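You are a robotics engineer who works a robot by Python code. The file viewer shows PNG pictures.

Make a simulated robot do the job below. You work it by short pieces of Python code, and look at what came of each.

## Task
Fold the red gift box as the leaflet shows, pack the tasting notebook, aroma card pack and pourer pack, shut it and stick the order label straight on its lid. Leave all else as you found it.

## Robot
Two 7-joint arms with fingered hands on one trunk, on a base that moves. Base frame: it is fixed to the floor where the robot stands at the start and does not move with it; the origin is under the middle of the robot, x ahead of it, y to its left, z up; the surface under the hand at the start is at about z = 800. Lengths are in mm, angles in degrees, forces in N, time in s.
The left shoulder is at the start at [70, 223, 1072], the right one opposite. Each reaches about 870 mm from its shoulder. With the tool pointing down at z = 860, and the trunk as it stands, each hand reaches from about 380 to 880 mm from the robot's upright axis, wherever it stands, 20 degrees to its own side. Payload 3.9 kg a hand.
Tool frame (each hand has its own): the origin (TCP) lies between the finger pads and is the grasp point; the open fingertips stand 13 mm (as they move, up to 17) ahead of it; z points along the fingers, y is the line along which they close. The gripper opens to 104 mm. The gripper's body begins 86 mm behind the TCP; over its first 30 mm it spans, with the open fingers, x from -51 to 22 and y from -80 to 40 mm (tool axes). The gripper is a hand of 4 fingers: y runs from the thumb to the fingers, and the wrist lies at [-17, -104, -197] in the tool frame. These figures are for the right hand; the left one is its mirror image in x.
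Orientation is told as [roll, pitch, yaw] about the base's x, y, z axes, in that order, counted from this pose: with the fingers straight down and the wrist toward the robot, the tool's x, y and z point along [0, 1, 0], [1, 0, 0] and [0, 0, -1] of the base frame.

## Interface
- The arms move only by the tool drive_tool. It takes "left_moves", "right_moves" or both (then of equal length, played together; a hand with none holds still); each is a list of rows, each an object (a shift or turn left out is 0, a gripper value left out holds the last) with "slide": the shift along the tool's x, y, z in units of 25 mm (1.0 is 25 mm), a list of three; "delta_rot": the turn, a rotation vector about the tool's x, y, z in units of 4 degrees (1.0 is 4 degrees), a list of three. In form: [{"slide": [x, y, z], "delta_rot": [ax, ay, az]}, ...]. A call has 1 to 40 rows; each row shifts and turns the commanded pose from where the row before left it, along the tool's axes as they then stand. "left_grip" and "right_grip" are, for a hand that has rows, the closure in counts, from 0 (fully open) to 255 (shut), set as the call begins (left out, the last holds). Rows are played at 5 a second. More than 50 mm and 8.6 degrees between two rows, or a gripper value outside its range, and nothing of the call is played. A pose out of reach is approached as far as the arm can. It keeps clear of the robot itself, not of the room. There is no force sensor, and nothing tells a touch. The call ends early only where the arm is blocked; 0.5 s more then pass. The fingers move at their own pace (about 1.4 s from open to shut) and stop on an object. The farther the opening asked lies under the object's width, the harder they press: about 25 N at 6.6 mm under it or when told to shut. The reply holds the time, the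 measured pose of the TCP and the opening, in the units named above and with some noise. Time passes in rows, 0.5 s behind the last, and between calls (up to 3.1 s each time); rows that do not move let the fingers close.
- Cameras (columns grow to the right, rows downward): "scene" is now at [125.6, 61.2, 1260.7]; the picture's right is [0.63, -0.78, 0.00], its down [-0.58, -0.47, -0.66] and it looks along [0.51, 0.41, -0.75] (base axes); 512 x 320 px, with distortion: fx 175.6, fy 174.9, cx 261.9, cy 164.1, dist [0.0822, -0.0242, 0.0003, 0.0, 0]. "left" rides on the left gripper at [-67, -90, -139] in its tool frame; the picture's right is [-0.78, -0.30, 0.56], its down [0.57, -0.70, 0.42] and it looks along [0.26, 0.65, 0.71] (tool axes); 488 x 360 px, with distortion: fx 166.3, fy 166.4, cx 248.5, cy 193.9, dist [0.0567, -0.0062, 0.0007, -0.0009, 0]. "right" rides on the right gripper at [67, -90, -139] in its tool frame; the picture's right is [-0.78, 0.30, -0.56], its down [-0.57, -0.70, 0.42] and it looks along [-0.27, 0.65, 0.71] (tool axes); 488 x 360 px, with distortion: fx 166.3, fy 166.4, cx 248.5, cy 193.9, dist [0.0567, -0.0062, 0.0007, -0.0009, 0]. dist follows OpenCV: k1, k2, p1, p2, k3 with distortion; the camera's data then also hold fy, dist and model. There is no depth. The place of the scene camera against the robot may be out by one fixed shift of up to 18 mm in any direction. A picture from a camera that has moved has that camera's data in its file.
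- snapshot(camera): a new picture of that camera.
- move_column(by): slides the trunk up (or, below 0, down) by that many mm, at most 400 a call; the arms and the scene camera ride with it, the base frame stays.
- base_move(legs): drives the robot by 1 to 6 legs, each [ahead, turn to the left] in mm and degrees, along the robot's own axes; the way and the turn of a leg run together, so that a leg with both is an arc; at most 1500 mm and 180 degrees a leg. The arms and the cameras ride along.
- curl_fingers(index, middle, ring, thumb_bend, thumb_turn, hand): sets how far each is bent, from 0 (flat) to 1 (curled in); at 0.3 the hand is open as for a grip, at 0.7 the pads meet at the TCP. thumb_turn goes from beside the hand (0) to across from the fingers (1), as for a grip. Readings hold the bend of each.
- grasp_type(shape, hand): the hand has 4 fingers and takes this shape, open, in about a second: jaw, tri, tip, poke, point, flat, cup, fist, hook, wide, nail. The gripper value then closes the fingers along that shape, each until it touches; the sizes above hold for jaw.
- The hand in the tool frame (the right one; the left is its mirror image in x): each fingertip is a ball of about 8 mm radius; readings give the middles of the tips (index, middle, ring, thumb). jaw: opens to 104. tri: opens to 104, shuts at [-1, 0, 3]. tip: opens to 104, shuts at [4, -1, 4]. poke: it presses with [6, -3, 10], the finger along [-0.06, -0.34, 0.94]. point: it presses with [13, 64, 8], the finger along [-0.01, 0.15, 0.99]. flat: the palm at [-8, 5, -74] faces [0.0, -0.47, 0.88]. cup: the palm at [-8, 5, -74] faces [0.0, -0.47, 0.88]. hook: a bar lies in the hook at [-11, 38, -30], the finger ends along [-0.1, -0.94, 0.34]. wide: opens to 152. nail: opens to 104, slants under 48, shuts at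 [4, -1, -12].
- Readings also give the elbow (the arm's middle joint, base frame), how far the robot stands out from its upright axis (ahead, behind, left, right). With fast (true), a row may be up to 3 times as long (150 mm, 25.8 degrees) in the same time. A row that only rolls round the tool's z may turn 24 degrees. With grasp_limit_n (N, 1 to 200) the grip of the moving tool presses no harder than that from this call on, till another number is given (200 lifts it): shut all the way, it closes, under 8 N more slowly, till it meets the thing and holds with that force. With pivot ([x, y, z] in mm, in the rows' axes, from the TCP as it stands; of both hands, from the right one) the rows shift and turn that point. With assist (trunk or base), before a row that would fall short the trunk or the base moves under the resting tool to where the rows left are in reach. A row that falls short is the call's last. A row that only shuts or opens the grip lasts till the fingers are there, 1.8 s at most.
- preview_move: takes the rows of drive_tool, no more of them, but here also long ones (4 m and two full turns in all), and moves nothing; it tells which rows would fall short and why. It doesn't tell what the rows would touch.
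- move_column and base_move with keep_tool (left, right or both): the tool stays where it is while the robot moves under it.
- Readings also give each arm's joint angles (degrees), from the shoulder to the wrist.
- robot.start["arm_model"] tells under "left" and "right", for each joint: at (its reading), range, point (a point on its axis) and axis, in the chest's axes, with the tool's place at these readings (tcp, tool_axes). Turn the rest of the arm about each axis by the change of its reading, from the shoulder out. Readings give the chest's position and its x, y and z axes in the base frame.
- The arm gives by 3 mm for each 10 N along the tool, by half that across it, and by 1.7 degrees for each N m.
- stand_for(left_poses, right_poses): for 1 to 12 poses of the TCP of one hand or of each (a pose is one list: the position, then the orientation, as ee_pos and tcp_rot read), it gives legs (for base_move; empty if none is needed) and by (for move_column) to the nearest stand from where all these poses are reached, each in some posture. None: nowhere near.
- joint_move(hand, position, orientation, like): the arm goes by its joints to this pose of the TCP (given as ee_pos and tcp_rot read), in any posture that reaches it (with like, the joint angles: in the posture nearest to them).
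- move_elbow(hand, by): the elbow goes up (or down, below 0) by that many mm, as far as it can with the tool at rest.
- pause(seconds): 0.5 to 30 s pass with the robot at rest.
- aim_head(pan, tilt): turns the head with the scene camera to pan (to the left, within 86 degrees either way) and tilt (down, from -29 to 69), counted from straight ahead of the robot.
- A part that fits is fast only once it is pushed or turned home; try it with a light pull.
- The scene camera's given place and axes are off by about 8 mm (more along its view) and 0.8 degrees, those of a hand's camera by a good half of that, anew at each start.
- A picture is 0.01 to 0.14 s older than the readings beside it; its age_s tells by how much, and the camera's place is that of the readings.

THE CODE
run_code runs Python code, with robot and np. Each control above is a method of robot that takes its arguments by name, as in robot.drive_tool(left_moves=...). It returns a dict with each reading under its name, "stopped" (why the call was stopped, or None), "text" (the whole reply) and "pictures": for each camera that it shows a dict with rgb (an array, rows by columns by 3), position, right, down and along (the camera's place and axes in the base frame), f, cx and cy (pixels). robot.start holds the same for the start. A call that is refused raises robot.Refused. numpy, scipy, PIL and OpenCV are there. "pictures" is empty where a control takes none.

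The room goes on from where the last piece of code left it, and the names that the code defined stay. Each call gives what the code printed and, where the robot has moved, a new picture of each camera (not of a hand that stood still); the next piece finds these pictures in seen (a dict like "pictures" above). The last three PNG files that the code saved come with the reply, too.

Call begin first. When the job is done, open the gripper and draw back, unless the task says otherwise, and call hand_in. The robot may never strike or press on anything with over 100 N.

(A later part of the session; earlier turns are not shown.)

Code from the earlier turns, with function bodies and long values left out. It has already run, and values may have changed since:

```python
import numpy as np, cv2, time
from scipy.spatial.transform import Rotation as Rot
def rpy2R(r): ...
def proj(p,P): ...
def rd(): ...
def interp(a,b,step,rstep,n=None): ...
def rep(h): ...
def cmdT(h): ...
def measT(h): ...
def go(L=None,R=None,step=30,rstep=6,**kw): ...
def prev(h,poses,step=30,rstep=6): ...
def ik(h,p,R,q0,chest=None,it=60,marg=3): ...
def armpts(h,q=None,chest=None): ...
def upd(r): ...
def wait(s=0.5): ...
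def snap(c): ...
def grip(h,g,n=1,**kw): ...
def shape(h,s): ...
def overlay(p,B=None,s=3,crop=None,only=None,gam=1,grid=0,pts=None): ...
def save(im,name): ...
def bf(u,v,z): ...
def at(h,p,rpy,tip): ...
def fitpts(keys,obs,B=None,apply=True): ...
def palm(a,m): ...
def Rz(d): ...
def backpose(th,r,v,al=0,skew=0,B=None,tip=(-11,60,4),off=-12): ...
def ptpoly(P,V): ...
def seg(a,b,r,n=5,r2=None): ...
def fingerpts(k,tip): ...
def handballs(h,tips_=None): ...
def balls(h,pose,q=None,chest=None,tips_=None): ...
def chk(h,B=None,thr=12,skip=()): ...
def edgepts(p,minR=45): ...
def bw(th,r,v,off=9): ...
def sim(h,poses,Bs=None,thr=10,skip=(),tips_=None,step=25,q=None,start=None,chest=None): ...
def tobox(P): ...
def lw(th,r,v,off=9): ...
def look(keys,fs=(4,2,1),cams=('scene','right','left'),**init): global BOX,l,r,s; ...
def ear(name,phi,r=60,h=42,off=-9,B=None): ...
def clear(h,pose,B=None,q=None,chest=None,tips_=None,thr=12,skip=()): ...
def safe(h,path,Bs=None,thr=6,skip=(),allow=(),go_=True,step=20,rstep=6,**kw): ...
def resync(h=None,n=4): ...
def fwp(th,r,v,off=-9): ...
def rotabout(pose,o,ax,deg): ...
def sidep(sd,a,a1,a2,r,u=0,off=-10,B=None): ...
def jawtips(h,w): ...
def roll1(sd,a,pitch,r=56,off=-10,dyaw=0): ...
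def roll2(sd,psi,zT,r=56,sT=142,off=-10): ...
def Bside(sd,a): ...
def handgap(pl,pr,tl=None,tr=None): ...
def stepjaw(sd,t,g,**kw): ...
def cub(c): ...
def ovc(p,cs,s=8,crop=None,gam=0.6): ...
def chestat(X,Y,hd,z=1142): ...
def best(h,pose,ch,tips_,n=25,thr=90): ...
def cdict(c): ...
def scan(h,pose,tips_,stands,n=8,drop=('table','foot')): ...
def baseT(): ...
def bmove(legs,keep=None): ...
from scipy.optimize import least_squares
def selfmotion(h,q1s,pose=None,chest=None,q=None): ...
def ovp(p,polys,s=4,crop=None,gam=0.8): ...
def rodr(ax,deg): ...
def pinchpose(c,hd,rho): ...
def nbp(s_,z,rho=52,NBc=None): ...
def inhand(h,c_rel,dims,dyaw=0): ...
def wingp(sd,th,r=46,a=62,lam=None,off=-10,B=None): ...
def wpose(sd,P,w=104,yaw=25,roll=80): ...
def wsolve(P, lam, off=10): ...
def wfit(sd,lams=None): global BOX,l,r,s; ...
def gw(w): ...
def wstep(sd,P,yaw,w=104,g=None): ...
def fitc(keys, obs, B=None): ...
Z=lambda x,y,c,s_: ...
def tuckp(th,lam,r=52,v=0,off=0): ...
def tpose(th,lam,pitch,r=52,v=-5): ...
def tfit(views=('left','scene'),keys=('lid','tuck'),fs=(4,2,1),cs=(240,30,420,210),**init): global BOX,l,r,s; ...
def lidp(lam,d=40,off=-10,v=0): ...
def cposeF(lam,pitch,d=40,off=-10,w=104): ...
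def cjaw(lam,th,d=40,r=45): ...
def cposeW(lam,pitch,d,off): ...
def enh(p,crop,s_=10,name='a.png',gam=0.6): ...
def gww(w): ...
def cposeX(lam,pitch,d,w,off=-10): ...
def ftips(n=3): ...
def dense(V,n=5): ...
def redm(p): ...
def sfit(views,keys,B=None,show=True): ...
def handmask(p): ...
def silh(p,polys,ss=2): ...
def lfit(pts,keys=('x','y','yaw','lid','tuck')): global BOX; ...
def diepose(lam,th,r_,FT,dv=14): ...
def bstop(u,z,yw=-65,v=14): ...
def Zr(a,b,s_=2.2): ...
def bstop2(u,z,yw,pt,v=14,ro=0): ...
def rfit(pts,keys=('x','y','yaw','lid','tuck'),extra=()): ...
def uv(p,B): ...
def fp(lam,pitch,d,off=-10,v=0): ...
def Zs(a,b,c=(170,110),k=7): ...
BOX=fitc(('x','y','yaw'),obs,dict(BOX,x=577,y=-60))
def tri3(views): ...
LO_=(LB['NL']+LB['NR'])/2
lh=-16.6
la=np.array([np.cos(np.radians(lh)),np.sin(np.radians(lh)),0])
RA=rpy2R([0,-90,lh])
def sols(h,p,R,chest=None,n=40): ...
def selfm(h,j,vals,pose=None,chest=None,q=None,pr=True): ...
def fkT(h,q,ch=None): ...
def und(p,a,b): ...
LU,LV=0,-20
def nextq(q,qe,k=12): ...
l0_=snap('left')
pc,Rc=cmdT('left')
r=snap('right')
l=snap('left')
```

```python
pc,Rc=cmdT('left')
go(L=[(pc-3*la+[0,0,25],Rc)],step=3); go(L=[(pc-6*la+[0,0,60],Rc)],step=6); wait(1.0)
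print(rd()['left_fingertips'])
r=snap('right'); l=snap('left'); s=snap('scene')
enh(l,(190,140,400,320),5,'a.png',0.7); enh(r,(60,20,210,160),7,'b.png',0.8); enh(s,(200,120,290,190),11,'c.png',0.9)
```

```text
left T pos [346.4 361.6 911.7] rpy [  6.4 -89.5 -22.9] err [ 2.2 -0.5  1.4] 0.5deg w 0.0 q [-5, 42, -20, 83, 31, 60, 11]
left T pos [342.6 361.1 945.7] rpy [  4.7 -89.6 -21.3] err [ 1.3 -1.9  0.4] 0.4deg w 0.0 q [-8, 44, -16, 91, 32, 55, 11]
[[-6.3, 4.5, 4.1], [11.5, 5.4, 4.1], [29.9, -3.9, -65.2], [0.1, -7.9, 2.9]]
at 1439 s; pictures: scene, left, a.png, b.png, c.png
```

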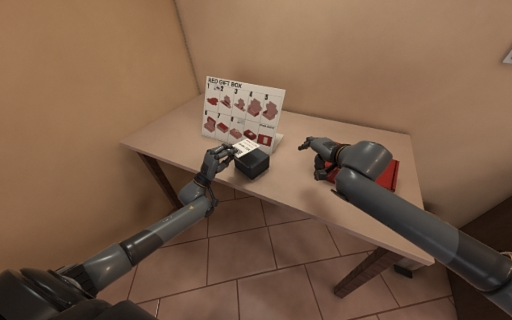

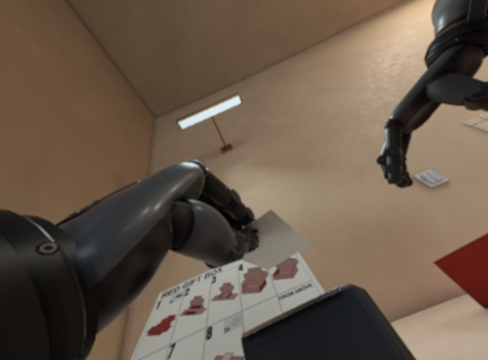

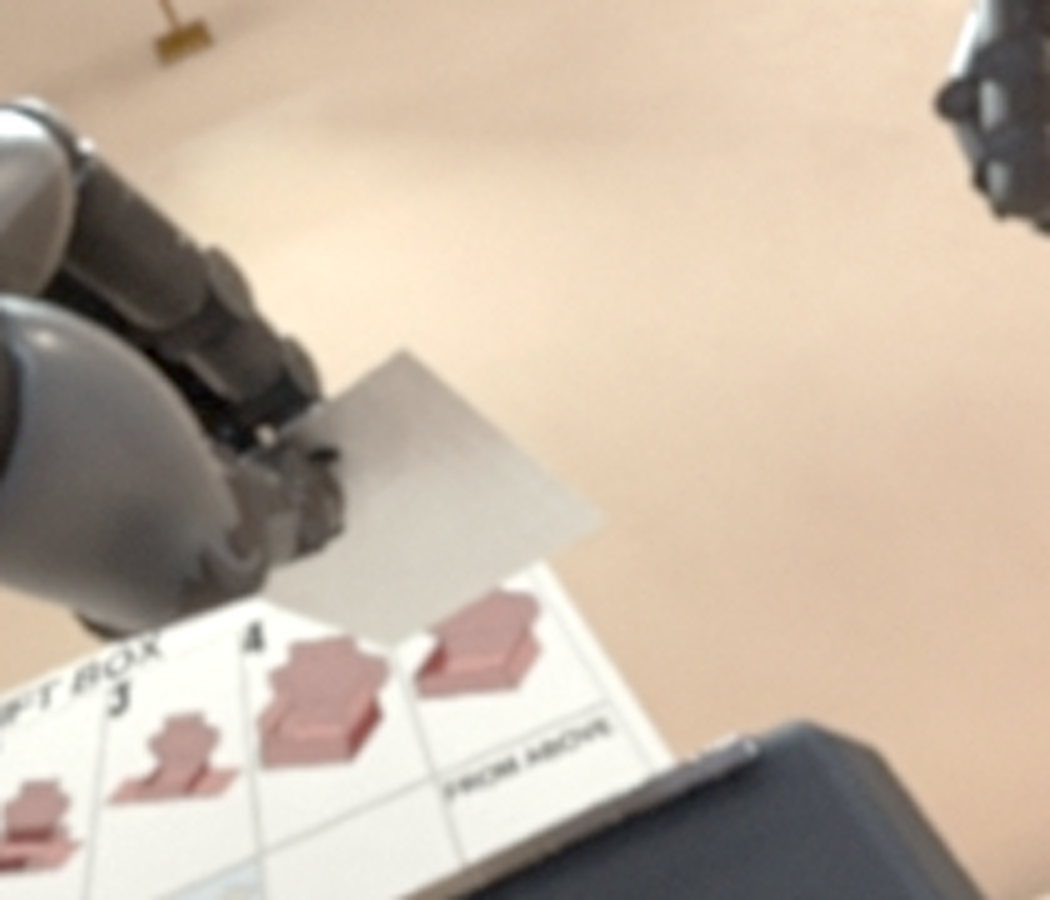

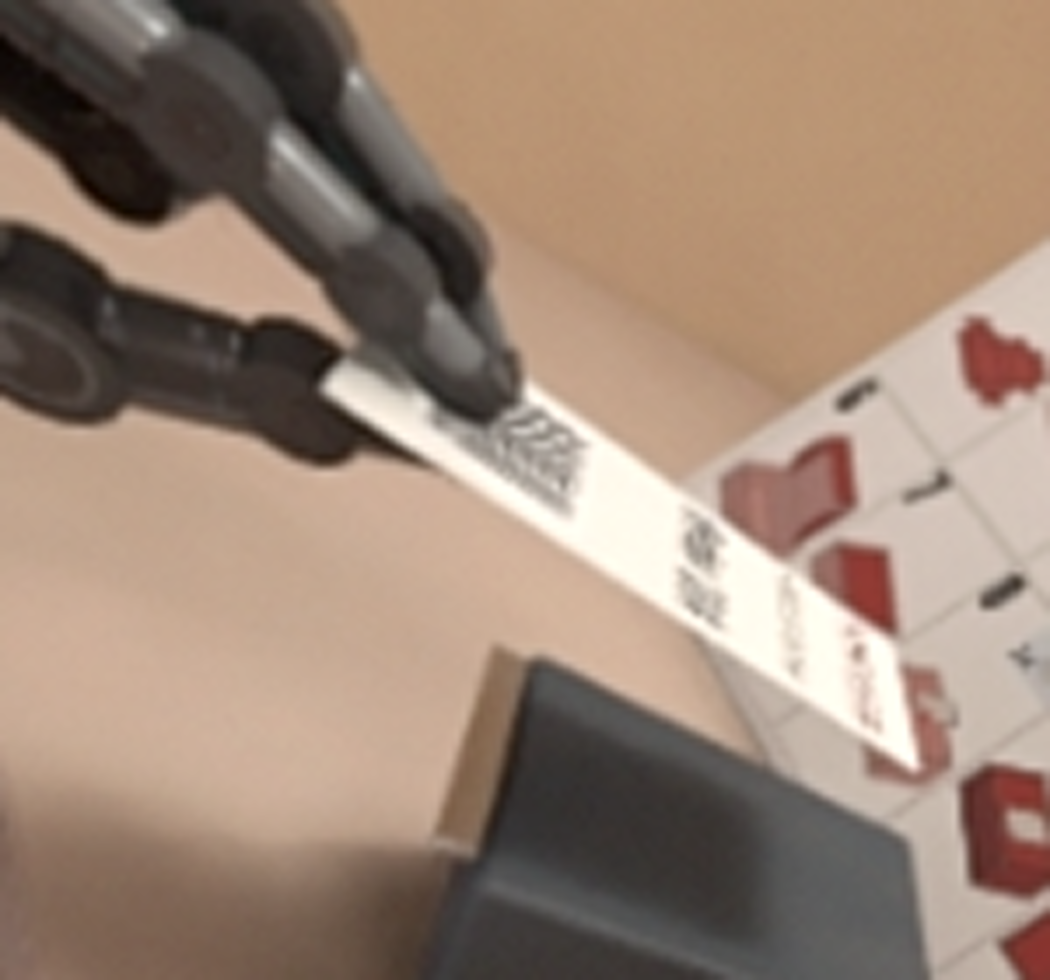

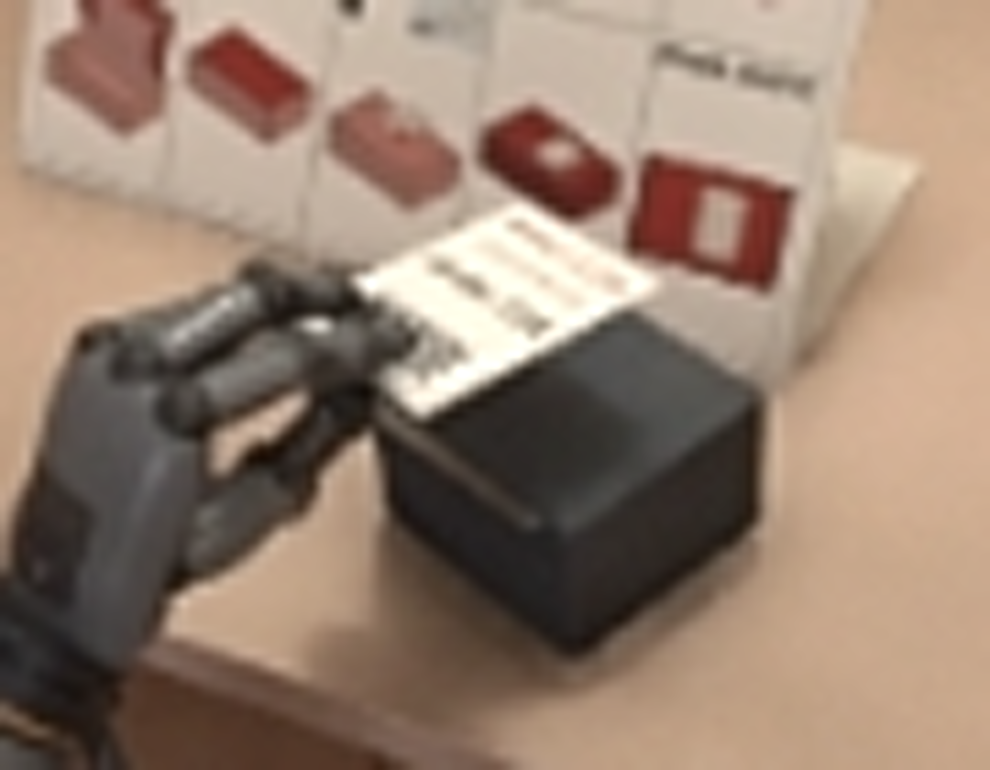

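```python
LW,LL=77.0,114.0
LC={'NL':np.array([-LL/2,LW/2,0]),'NR':np.array([-LL/2,-LW/2,0]),'FR':np.array([LL/2,-LW/2,0]),'FL':np.array([LL/2,LW/2,0])}
def labfit(obs,c0,R_0):
    def f_(x):
        R=Rot.from_rotvec(x[3:]).as_matrix()@R_0
        return np.concatenate([np.ravel(proj(v,(x[:3]+R@LC[k])[None]))-np.array(uv_) for v,k,uv_ in obs])
    o=least_squares(f_,np.r_[c0,0,0,0],loss='soft_l1'); R=Rot.from_rotvec(o.x[3:]).as_matrix()@R_0
    print('c',np.round(o.x[:3],1),'rpy',np.round(Rot.from_matrix(R).as_euler('xyz',degrees=True),1),np.round(o.fun,1)); return o.x[:3],R
obs=[(l,k,Z(*p,(190,140),5)) for k,p in [('NR',(404,347)),('FR',(606,518)),('FL',(400,650))]]
obs+=[(r,k,Z(*p,(60,20),7)) for k,p in [('NR',(322,385)),('FR',(921,772)),('FL',(892,640))]]
obs+=[(s,k,Z(*p,(200,120),11)) for k,p in [('NR',(418,420)),('FR',(662,285)),('FL',(517,202))]]
pm,Rm_=measT('left')
cL,RL=labfit(obs,pm+47*la,Rot.from_euler('z',lh,degrees=True).as_matrix())
cIn=Rm_.T@(cL-pm); RIn=Rm_.T@RL; print(np.round(cIn,1)); print(np.round(RIn,3))
```

```text
c [388.6 348.5 942. ] rpy [ -1.7   4.9 -16.8] [ 0.6  0.6  0.7  0.3 -1.4  0.6 -0.6 -2.4  0.5 -0.9  0.8 -0.   1.6 -0.1
  1.6  0.2  1.9  0.2]
[ 1.1 -3.5 47.5]
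[[-0.001  1.     0.03 ]
 [-0.077 -0.03   0.997]
 [ 0.997 -0.001  0.077]]
at 1439 s; pictures: none, as the robot has not moved
```

```python
ZL=885.0   # lid top near the label's far edge
def labpose(tilt,dz=0,du=0,dv=0,dyaw=0,B=None):
    """left TCP pose that puts the label's far edge over its place, label tilted nose-down"""
    RLw=Rot.from_euler('ZY',[BOX['yaw']+dyaw,tilt],degrees=True).as_matrix()
    far=bf(LU+LL/2+du,LV+dv,ZL+dz); c=far-RLw@np.array([LL/2,0,0])
    Rh=RLw@RIn.T; return c-Rh@cIn,Rh
PK=np.array([6,-3,10.])
def pin(u,v,z,yw=80,pt=0): return at('right',bf(u,v,z),[0,pt,BOX['yaw']+yw],PK)
qL0=np.array(rd()['left_joint angles'],float); qR0=np.array(rd()['right_joint angles'],float)
TL=np.array(rd()['left_fingertips'])
for X,Y,hd in [(-60,-100,10),(-60,-150,10),(-40,-150,5),(-80,-180,15),(-80,-100,15),(-60,-200,5)]:
    ch=chestat(X,Y,hd,1176); a=np.radians(hd)
    rel=lambda x,y,z: np.array([X+x*np.cos(a)-y*np.sin(a),Y+x*np.sin(a)+y*np.cos(a),z])
    q=qL0.copy(); cur=(rel(570,356,946),rpy2R([0,-90,hd-20])); o=[]
    for nx in [labpose(25,60),labpose(25,0),labpose(30,-15,-45)]:
        for t in interp(cur,nx,25,6): q,e,_=ik('left',*t,q,chest=ch)
        cur=nx; o.append((round(e),np.round(q).astype(int).tolist()))
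    print(X,Y,hd,'L',o[1],np.round(armpts('left',q,ch)[0][3]))
    q=qR0.copy(); cur=(rel(618,80,960),rpy2R([0,-20,hd+42]))
    for nx in [pin(48,-20,930,75,-10),pin(48,-20,888,75,-10)]:
        for t in interp(cur,nx,25,6): q,e,_=ik('right',*t,q,chest=ch)
        cur=nx
    print('      R',round(e),np.round(q).astype(int).tolist(),np.round(armpts('right',q,ch)[0][3]))
for tl in (20,25,30): print(tl,clear('left',labpose(tl),tips_=TL,thr=40))
```

```text
-60 -100 10 L (0, [-9, -20, -19, 102, 127, -9, -149]) [-57.  58. 896.]
      R 0 [60, 51, -60, 82, 99, -44, -30] [ 319. -425. 1120.]
-60 -150 10 L (0, [-9, -16, -28, 103, 31, 6, -52]) [-70. -40. 915.]
      R 0 [64, 45, -62, 78, 95, -43, -25] [ 332. -443. 1117.]
-40 -150 5 L (0, [-16, -15, -27, 110, 26, 7, -48]) [-70. -34. 919.]
      R 0 [67, 39, -65, 78, 94, -42, -24] [ 336. -448. 1118.]
-80 -180 15 L (0, [-2, -16, -27, 94, 14, 8, -32]) [-69. -50. 905.]
      R 0 [63, 46, -60, 76, 94, -43, -25] [ 334. -445. 1117.]
-80 -100 15 L (0, [5, -10, -35, 96, 79, 15, -91]) [-68.  16. 910.]
      R 0 [57, 56, -56, 81, 101, -45, -32] [ 314. -418. 1122.]
-60 -200 5 L (0, [-11, -10, -21, 108, 19, 6, -35]) [-69. -53. 903.]
      R 0 [71, 28, -65, 65, 94, -43, -27] [ 329. -438. 1118.]
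20 ['f0-lid 31', 'f1-lid 33', 'thumb-front 9', 'thumb-lid 10', 'thumb-tuck 10', 'cam-table 40', 'wrist-table 24']
25 ['f0-lid 39', 'thumb-front 21', 'thumb-lid 22', 'thumb-tuck 22']
30 ['thumb-front 34', 'thumb-lid 33', 'thumb-tuck 34']
at 1439 s; pictures: none, as the robot has not moved
```

```python
o_=selfm('left',2,np.arange(-16,-75,-12)); qL1=o_[3]
for X,Y,hd in [(-80,-180,15),(-60,-240,20),(-40,-300,22),(-100,-120,15)]:
    ch=chestat(X,Y,hd,1176); a=np.radians(hd)
    rel=lambda x,y,z: np.array([X+x*np.cos(a)-y*np.sin(a),Y+x*np.sin(a)+y*np.cos(a),z])
    q=qL1.copy(); cur=(rel(570,356,946),rpy2R([0,-90,hd-20])); o=[]
    for nx in [labpose(25,60),labpose(25,0),labpose(30,-15,-45)]:
        for t in interp(cur,nx,25,6): q,e,_=ik('left',*t,q,chest=ch)
        cur=nx; o.append((round(e),np.round(q).astype(int).tolist()))
    print(X,Y,hd,'L',o,np.round(armpts('left',q,ch)[0][3]))
    q=qR0.copy(); cur=(rel(618,80,960),rpy2R([0,-20,hd+42]))
    for nx in [pin(48,-20,930,75,-10),pin(48,-20,888,75,-10)]:
        for t in interp(cur,nx,25,6): q,e,_=ik('right',*t,q,chest=ch)
        cur=nx
    print('      R',round(e),np.round(q).astype(int).tolist(),np.round(armpts('right',q,ch)[0][3]))
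```

```text
[-8, 43, -16, 90, 31, 56, 12] 0.0 [-169.  391.  959.]
[-4, 56, -28, 93, 49, 62, 2] 0.0 [-155.  431. 1001.]
[2, 65, -40, 95, 60, 69, -4] 0.0 [-134.  454. 1037.]
[9, 71, -52, 96, 69, 75, -7] 0.0 [-112.  466. 1065.]
[18, 75, -64, 96, 74, 80, -9] 0.0 [ -92.  472. 1087.]
-80 -180 15 L [(0, [33, 31, -52, 111, 124, 45, -91]), (0, [30, 28, -56, 103, 111, 45, -81]), (0, [26, 33, -56, 113, 120, 46, -90])] [ 40. 214. 957.]
      R 0 [63, 46, -60, 76, 94, -43, -25] [ 334. -445. 1117.]
-60 -240 20 L [(0, [33, 36, -52, 113, 124, 40, -86]), (0, [29, 32, -56, 106, 109, 40, -76]), (0, [26, 38, -55, 115, 120, 41, -85])] [ 14. 184. 970.]
      R 0 [61, 49, -62, 83, 85, -39, -11] [ 372. -484. 1115.]
-40 -300 22 L [(0, [32, 44, -51, 116, 122, 37, -79]), (0, [27, 39, -54, 109, 106, 37, -69]), (0, [24, 46, -53, 118, 117, 37, -77])] [ -6. 152. 989.]
      R 0 [62, 45, -64, 83, 76, -38, -1] [ 402. -509. 1110.]
-100 -120 15 L [(0, [36, 20, -54, 102, 122, 46, -94]), (0, [33, 17, -58, 95, 110, 46, -83]), (0, [29, 22, -57, 105, 119, 47, -93])] [ 51. 225. 944.]
      R 0 [60, 50, -56, 73, 101, -46, -35] [ 307. -408. 1118.]
at 1439 s; pictures: none, as the robot has not moved
```

```python
pc,Rc=cmdT('left')
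x_=upd(robot.move_elbow(hand='left',by=95)); rep('left')
tp=(np.array([375,340,1050.]),rpy2R([0,-70,lh]))
sim('left',[tp],thr=40,tips_=TL); print(prev('left',[tp]))
go(L=[tp],step=12,rstep=3)
go(R=[([410,40,1010],[0,-15,50])],step=15,rstep=4)
print(np.round(armpts('left',np.array(rd()['left_joint angles'],float))[0]))
l=snap('left'); enh(l,(190,140,400,320),5,'a.png',0.7)
```

```text
left T pos [342.2 360.7 945.2] rpy [  2.6 -89.6 -19. ] err [ 0.9 -2.3 -0.1] 0.4deg w 0.0 q [7, 70, -48, 96, 67, 73, -7]
  0 [6, 96, -33, 121, 98, 45, -17] ikerr 0 elb [-131, 490, 1191] {}
every row is in reach
left fingertips at the last pose, as now bent (base frame): [[252.0, 436.0, 1054.0], [252.0, 454.0, 1054.0], [183.0, 471.0, 1070.0], [246.0, 443.0, 1043.0]]
left T pos [ 378.3  339.  1050.7] rpy [ -0.5 -69.8 -16.4] err [ 3.3 -1.   0.7] 0.4deg w 0.0 q [7, 95, -34, 120, 97, 44, -16]
right T pos [ 409.9   41.1 1011.1] rpy [  0.  -14.9  49.8] err [-0.1  1.1  1.1] 0.2deg w 104.0 q [60, 48, -57, 109, 53, -50, 30]
[[-142.  130. 1181.]
 [-144.  199. 1182.]
 [-147.  286. 1188.]
 [-127.  489. 1191.]
 [ -29.  467. 1139.]
 [ 174.  419. 1021.]
 [ 224.  404. 1037.]]
at 1444 s; pictures: scene, right, left, a.png
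```

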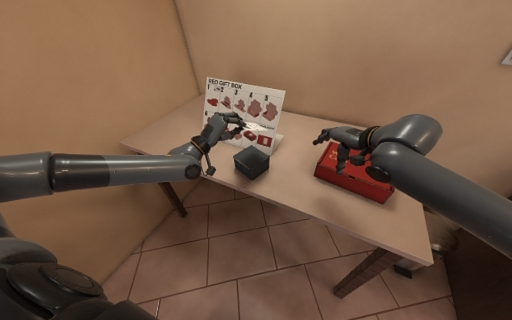

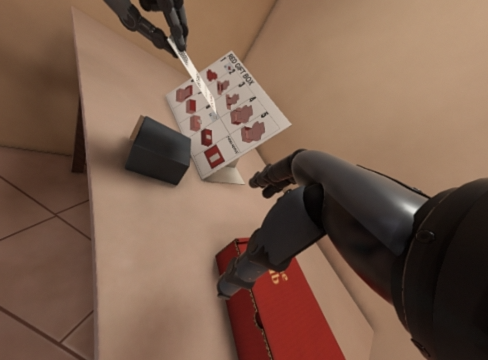

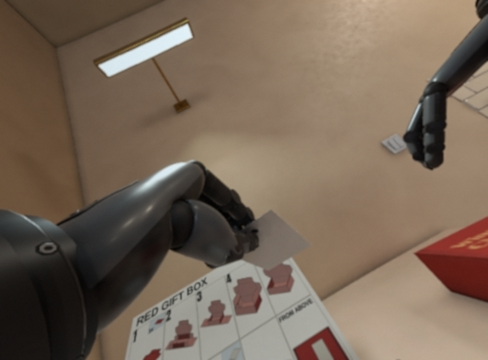

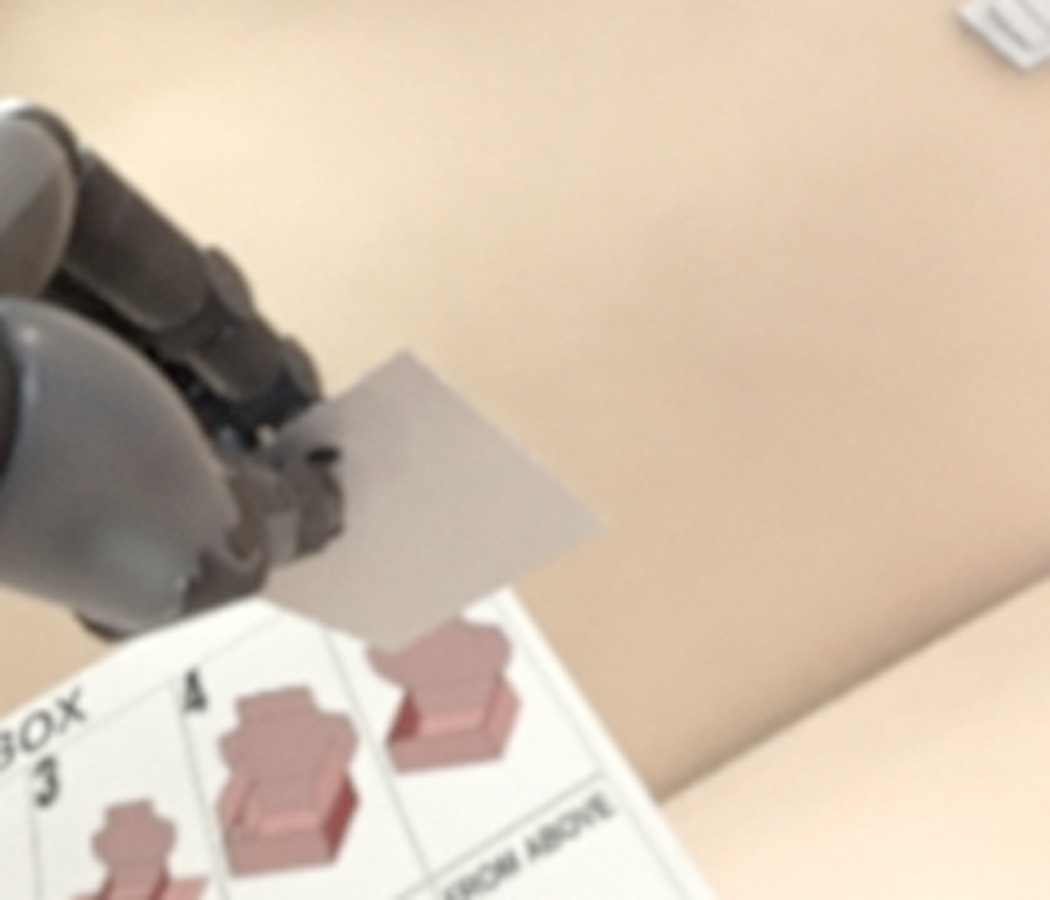

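```python
bmove([[0,-52],[188,0],[0,63]]); print(baseT()); rep('left'); rep('right')
upd(robot.aim_head(pan=-8,tilt=45))
s=snap('scene'); r=snap('right'); l=snap('left')
save(overlay(s,s=6,crop=(180,100,340,230),gam=0.7),'b.png'); enh(l,(190,140,400,320),5,'a.png',0.7)
```

```text
base None [ -75.5 -164.7   16.1 1180.7] False [  7.  95. -34. 120.  98.  44. -17.]
[ -75.5 -164.7   16.1 1180.7]
left T pos [ 412.7  319.5 1051.8] rpy [ -0.3 -69.4  -4. ] err [0. 0. 0.] 0.0deg w 0.0 q [7, 95, -34, 120, 98, 44, -17]
right T pos [ 507.9   36.  1010.3] rpy [  0.  -14.9  62.5] err [0. 0. 0.] 0.0deg w 104.0 q [60, 48, -57, 109, 53, -50, 30]
at 1452 s; pictures: scene, right, left, b.png, a.png
```

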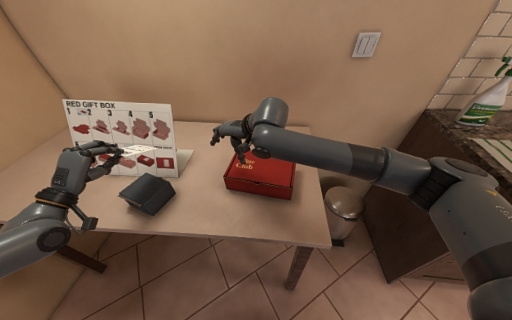

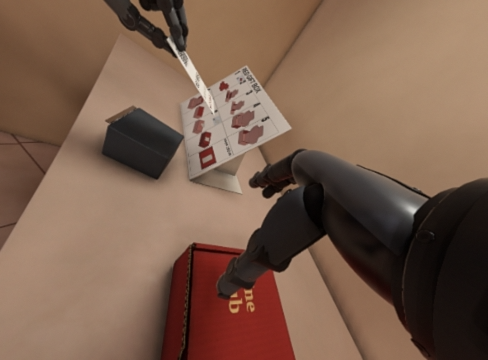

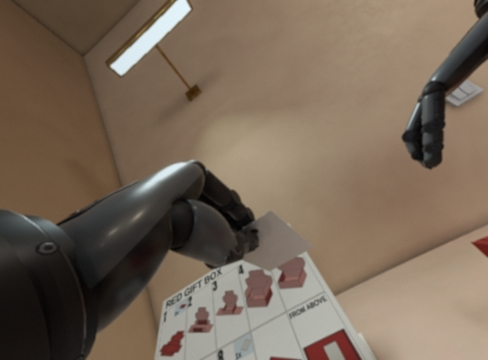

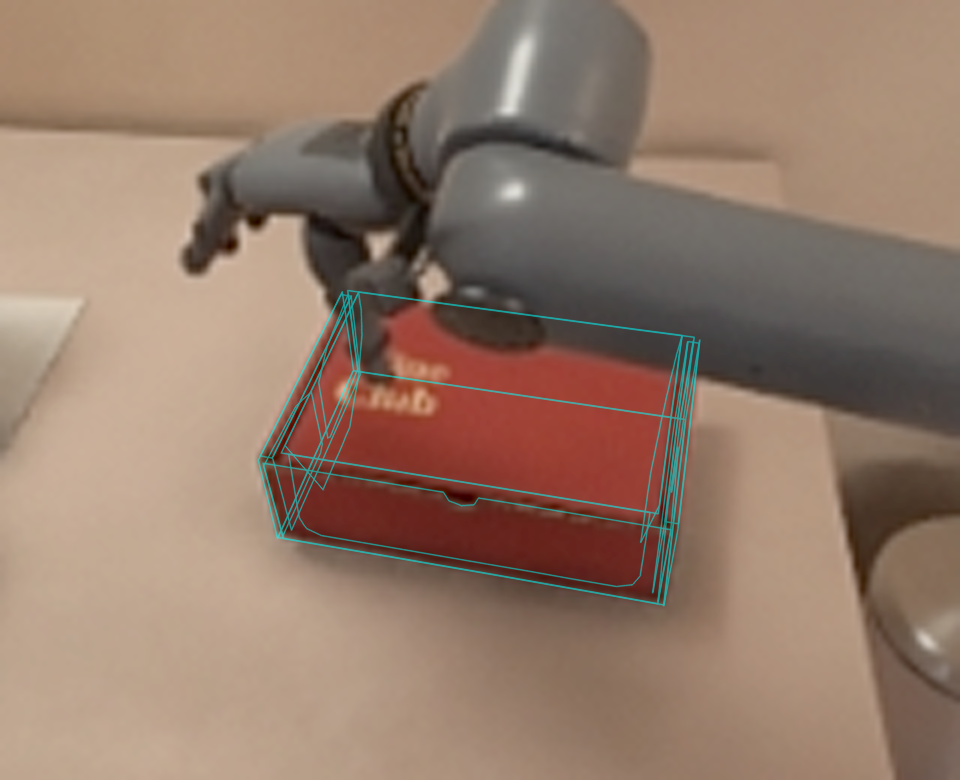

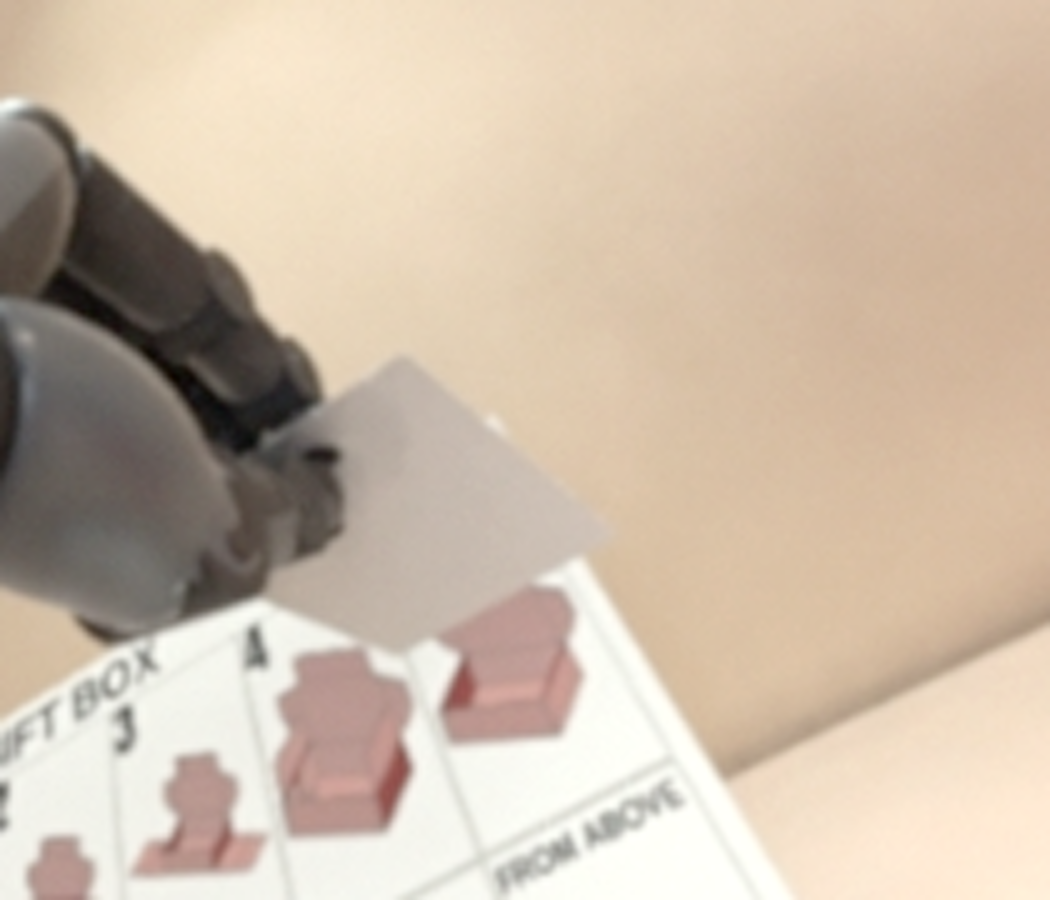

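```python
shape('right','poke'); print(rd()['right_fingertips'])
pR=[pin(40,-110,985,70,5)]
sim('right',pR,thr=30); print(prev('right',pR))
go(R=pR,step=18,rstep=5)
s=snap('scene'); r=snap('right')
save(overlay(r,s=2.6,crop=(40,20,400,360),gam=0.7),'a.png'); enh(r,(40,20,400,360),2.6,'b.png',0.7); enh(s,(180,100,340,230),6,'c.png',0.7)
```

```text
[[5.7, -9.3, 0.0], [-10.4, -2.9, -41.2], [-29.9, -7.2, -47.3], [18.0, 2.9, -35.2]]
  0 [65, 61, -53, 88, 91, -65, -12] ikerr 0 elb [327, -484, 1169] {}
every row is in reach
right fingertips at the last pose, as now bent (base frame): [[635.0, 28.0, 996.0], [652.0, 36.0, 1036.0], [671.0, 31.0, 1043.0], [624.0, 44.0, 1030.0]]
right T pos [ 616.7 -175.9  994.7] rpy [-0.1  4.8 65.4] err [-1.9 -2.3 -0. ] 0.4deg w 0.0 q [64, 61, -52, 89, 90, -66, -12]
at 1457 s; pictures: scene, right, a.png, b.png, c.png
```

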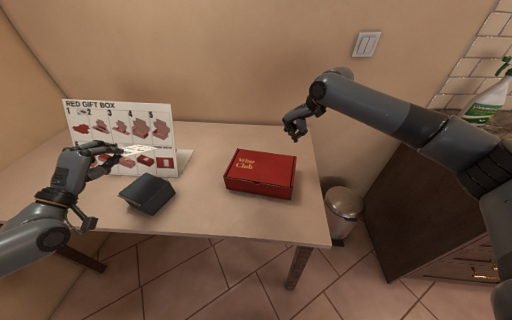

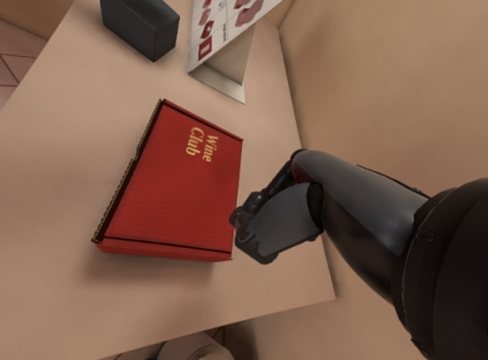

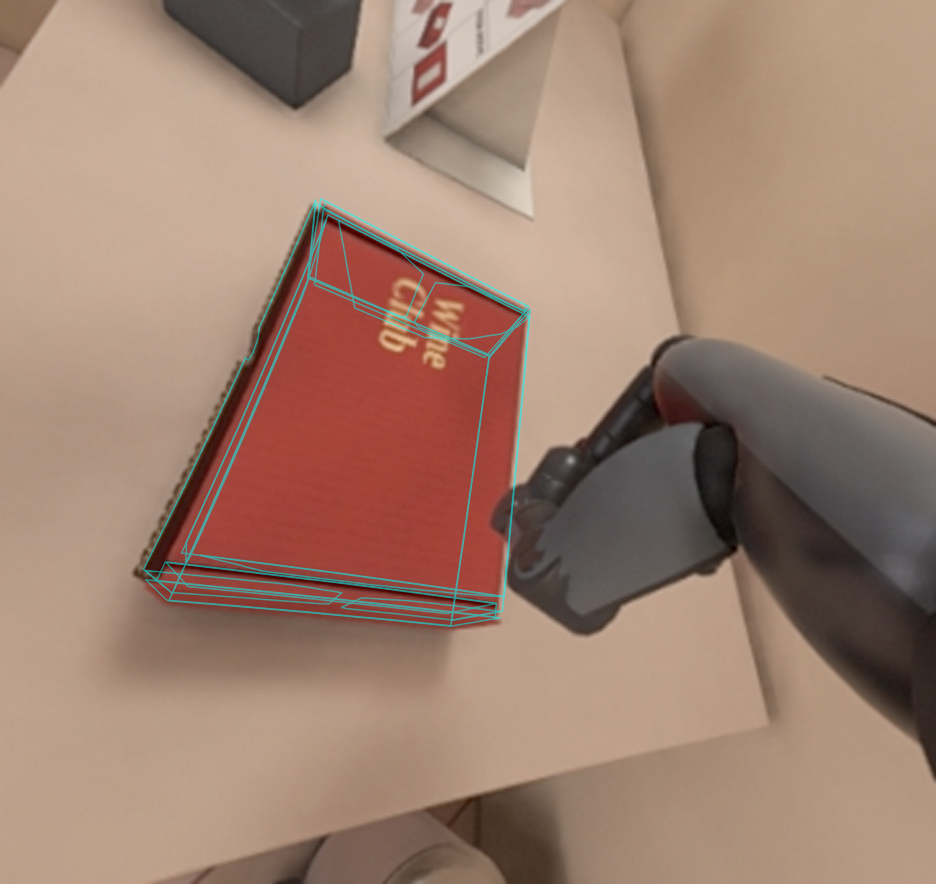

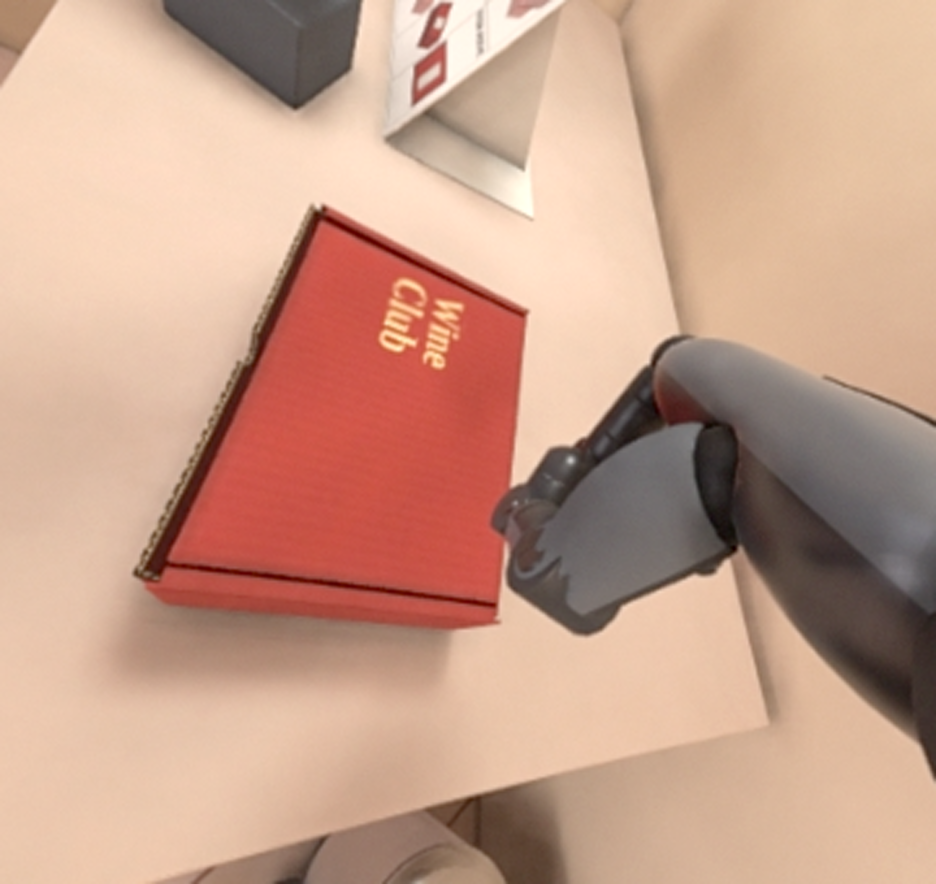

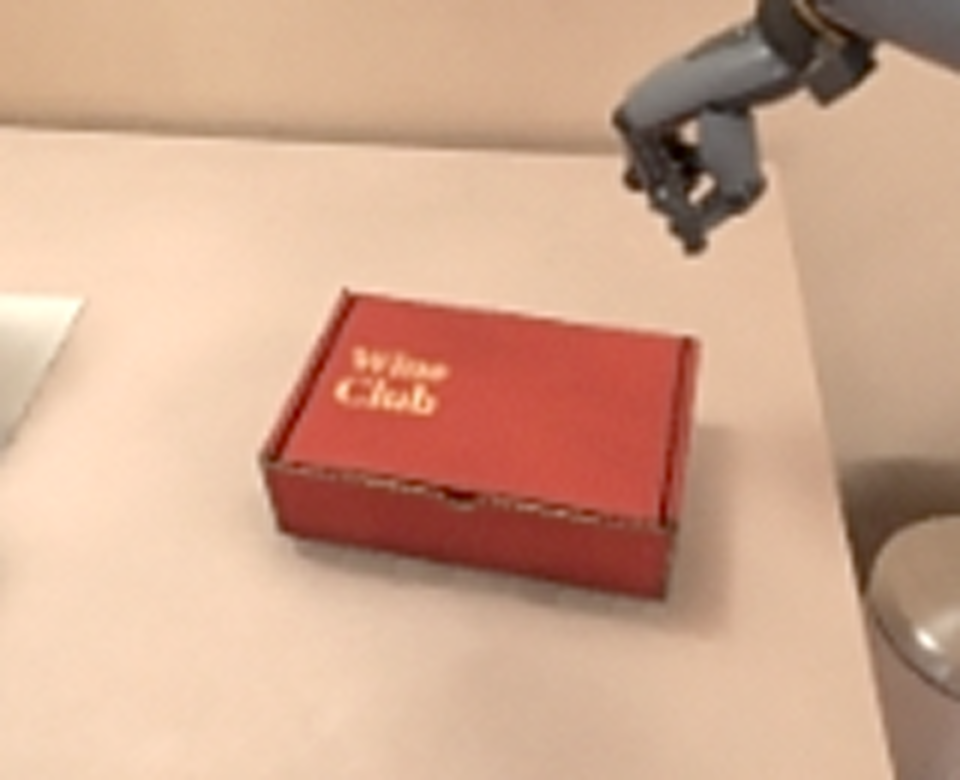

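```python
print(rd()['right_fingertips'],rd()['right_shape'])
cr=(40,20)
obs=[(r,k,i,*Z(a,b,cr,2.6)) for k,i,a,b in [('sideL',2,528,310),('sideL',1,322,204),('sideR',1,143,584),('sideR',2,500,622),('sideR',3,452,630),('sideR',0,165,604),('lid',2,323,221),('lid',3,167,562),('lid',0,497,603),('front',8,136,574)]]
obs+=[(s,k,i,*Z(a,b,(180,100),6)) for k,i,a,b in [('sideL',2,344,289),('sideL',1,259,459),('sideL',0,277,532),('sideR',0,666,600),('sideR',1,679,523),('sideR',2,700,339)]]
BOX=fitc(('x','y','z','yaw','lid','front'),obs); yb=BOX['yaw']
for d in (0,25,80,135,160): print(d,np.round(tobox(lidp(BOX['lid'],d,0,0)),1))
```

```text
[[6.4, -12.8, -3.2], [-10.8, -4.0, -46.1], [-29.7, -7.1, -54.5], [18.3, 1.0, -35.1]] poke
{'x': 579.6, 'y': -64.4, 'z': 801.6, 'yaw': -4.4, 'lid': 92.1, 'front': 87.1} [ 0.4 -0.2 -0.6 -1.  -0.4  0.4 -0.5  0.3 -0.6 -0.  -0.2  0.2  1.6  0.2
  4.6 -1.1  2.2 -0.7 -0.   0.1  0.3  0.4  0.4  0.2  0.6  1.   0.2  1.1
  0.4  1.1  0.6  0.3]
0 [-77.4   0.  880.6]
25 [-52.4   0.  881.1]
80 [  2.6   0.  882.1]
135 [ 57.5   0.  883.2]
160 [ 82.5   0.  883.7]
at 1457 s; pictures: none, as the robot has not moved
```

```python
FT=ftips(3); print(np.round(FT,1), rd()['right_bend'])
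hv=labpose(25,45)
pathL=[(np.array([440,200,1030.]),hv[1]),(np.array([490,40,1000.]),hv[1]),hv]
q_=sim('left',pathL+[labpose(25,0)],thr=30,tips_=TL); print(prev('left',pathL+[labpose(25,0)]))
print(round(handgap(hv,cmdT('right'),TL,FT)))
```

```text
[[  6.4 -12.8  -3.2]
 [-10.8  -4.  -46.1]
 [-29.7  -7.1 -54.5]
 [ 17.8   0.9 -35.6]] [0.75, 0.93, 0.95, 1.0, 0.83]
  0 [14, 81, -37, 129, 113, 40, -47] ikerr 0 elb [-86, 354, 1127] {}
  1 [28, 53, -50, 124, 124, 44, -79] ikerr 0 elb [10, 306, 1027] {}
  2 [36, 29, -58, 108, 121, 49, -87] ikerr 0 elb [90, 217, 981] {}
  3 [34, 27, -61, 102, 112, 49, -80] ikerr 0 elb [83, 204, 968] {'thumb-front': 21, 'thumb-lid': 26, 'thumb-tuck': 26}
every row is in reach
left fingertips at the last pose, as now bent (base frame): [[544.0, 92.0, 931.0], [540.0, 110.0, 931.0], [469.0, 112.0, 947.0], [536.0, 98.0, 919.0]]
91
at 1459 s; pictures: scene
```

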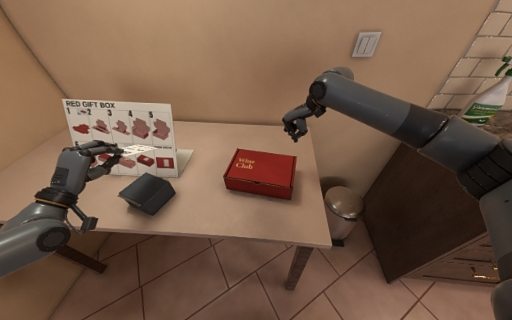

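```python
go(L=pathL,step=14,rstep=3); resync('left'); wait(0.5)
s=snap('scene'); r=snap('right'); l=snap('left')
def labnow(): 
    pm,Rm_=measT('left'); return pm+Rm_@cIn,Rm_@RIn
def labpoly(c,R): return np.array([c+R@LC[k] for k in ('NL','NR','FR','FL')])
tgt=np.array([bf(LU+a,LV+b,ZL-1) for a,b in [(-LL/2,LW/2),(-LL/2,-LW/2),(LL/2,-LW/2),(LL/2,LW/2)]])
save(ovp(r,[labpoly(*labnow()),tgt],s=5,crop=(70,70,270,270)),'a.png'); save(ovp(s,[labpoly(*labnow()),tgt],s=10,crop=(210,125,310,205)),'b.png'); save(ovp(l,[labpoly(*labnow())],s=5,crop=(190,140,400,320)),'c.png')
```

```text
left T pos [539.1 -81.9 973.1] rpy [  4.  -69.2  -9. ] err [-1.1  0.7 -0.9] 0.3deg w 0.0 q [36, 29, -58, 108, 121, 48, -87]
at 1469 s; pictures: scene, left, a.png, b.png, c.png
```

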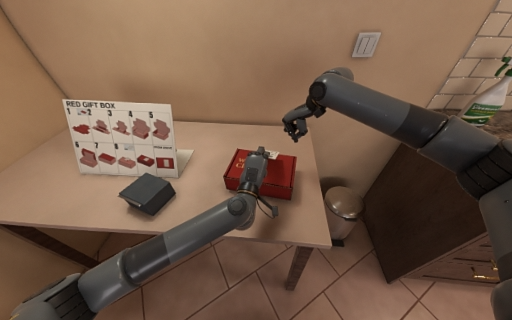

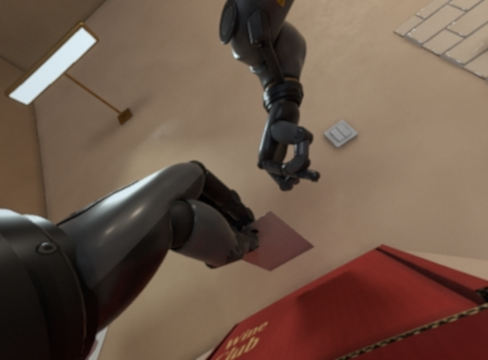

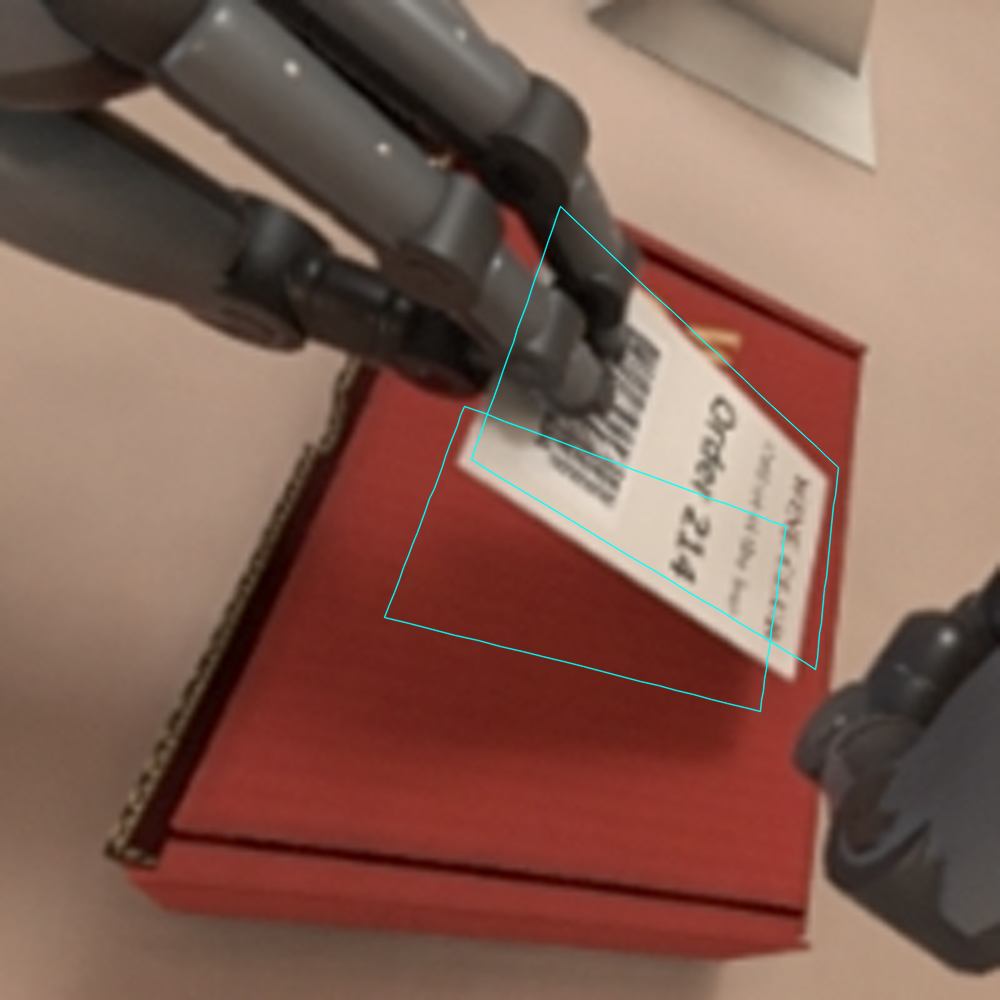

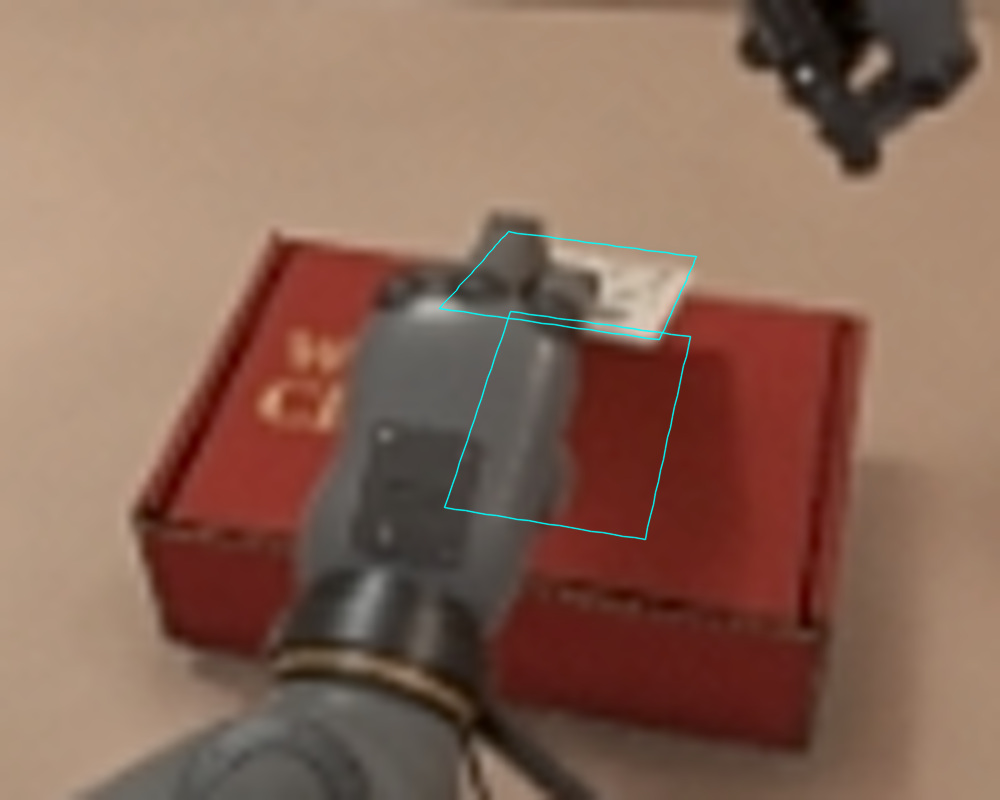

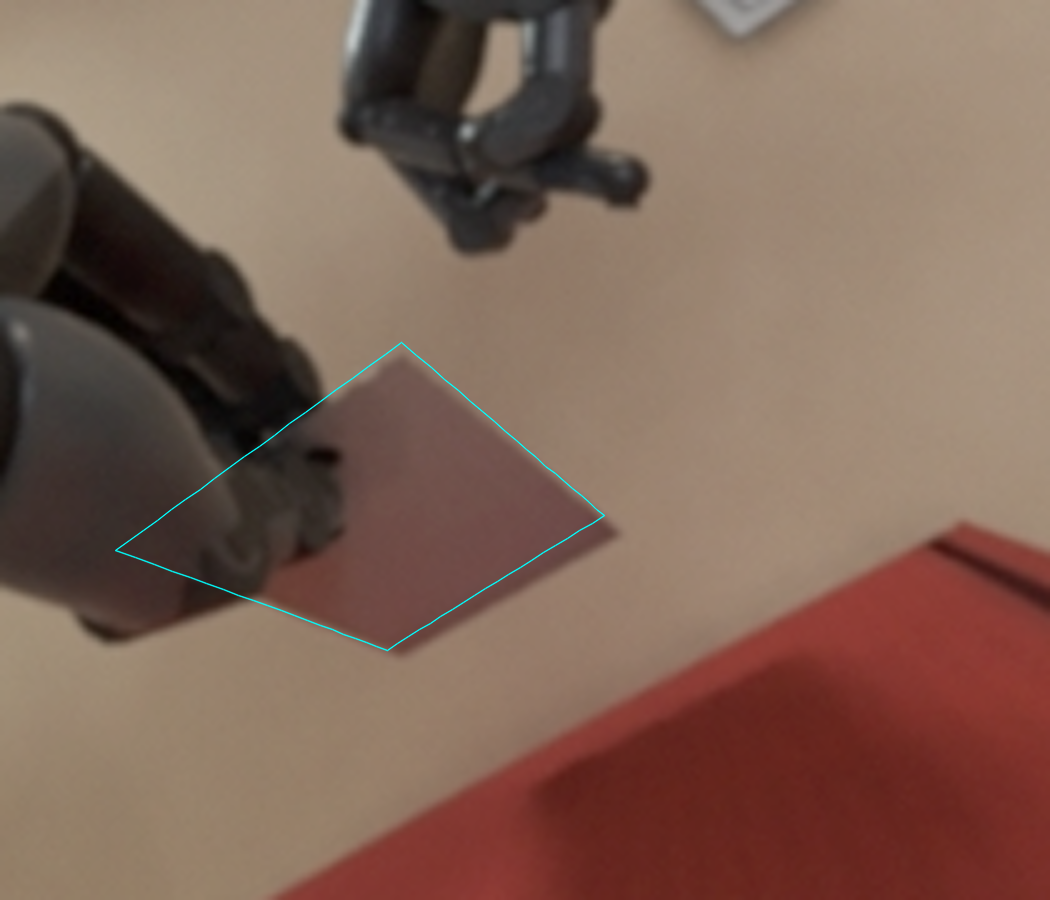

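```python
def relabel(rp,lp,sp=(),cr_=(70,70)):
    global cIn,RIn
    obs=[(r,k,Z(*p,cr_,5)) for k,p in rp]+[(l,k,Z(*p,(190,140),5)) for k,p in lp]+[(s,k,Z(*p,(210,125),10)) for k,p in sp]
    c,R=labfit(obs,*labnow()); pm,Rm_=measT('left'); cIn=Rm_.T@(c-pm); RIn=Rm_.T@R
    print('in hand',np.round(cIn,1)); print([np.round(tobox(p),1).tolist() for p in labpoly(c,R)])
relabel([('NR',(457,462)),('FR',(794,681)),('FL',(828,474))],[('NR',(402,358)),('FR',(620,534)),('FL',(402,657))],[('NR',(660,347)),('FR',(697,262))])
print(clear('left',labpose(25,0),tips_=TL,thr=40), clear('left',labpose(28,0),tips_=TL,thr=40))
go(L=[labpose(28,12)],step=5,rstep=1.5); resync('left'); wait(0.5)
s=snap('scene'); r=snap('right'); l=snap('left')
def lshow():
    save(ovp(r,[labpoly(*labnow()),tgt],s=5,crop=(70,70,270,270)),'a.png'); enh(r,(70,70,270,270),5,'b.png',0.8); save(ovp(l,[labpoly(*labnow()),tgt],s=5,crop=(190,140,400,320)),'c.png')
lshow()
```

```text
c [580.5 -84.9 949.7] rpy [ 1.5 26.7 -6.2] [-0.  -0.3  0.3 -0.6  0.5  0.5  0.4 -0.2  0.6 -0.3 -0.7  0.5 -0.4  0.4
  0.2  1.2]
in hand [ 0.3 -7.2 47.2]
[[-46.8, 19.7, 976.2], [-50.0, -57.3, 974.4], [51.8, -60.4, 923.2], [55.0, 16.6, 925.0]]
['thumb-front 22', 'thumb-lid 26', 'thumb-tuck 26'] ['thumb-front 30', 'thumb-lid 33', 'thumb-tuck 33']
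left T pos [543.6 -82.1 948. ] rpy [  0.8 -68.1  -3.4] err [-0.2  1.  -0.1] 0.3deg w 0.0 q [34, 26, -59, 104, 118, 50, -85]
at 1473 s; pictures: scene, left, a.png, b.png, c.png
```

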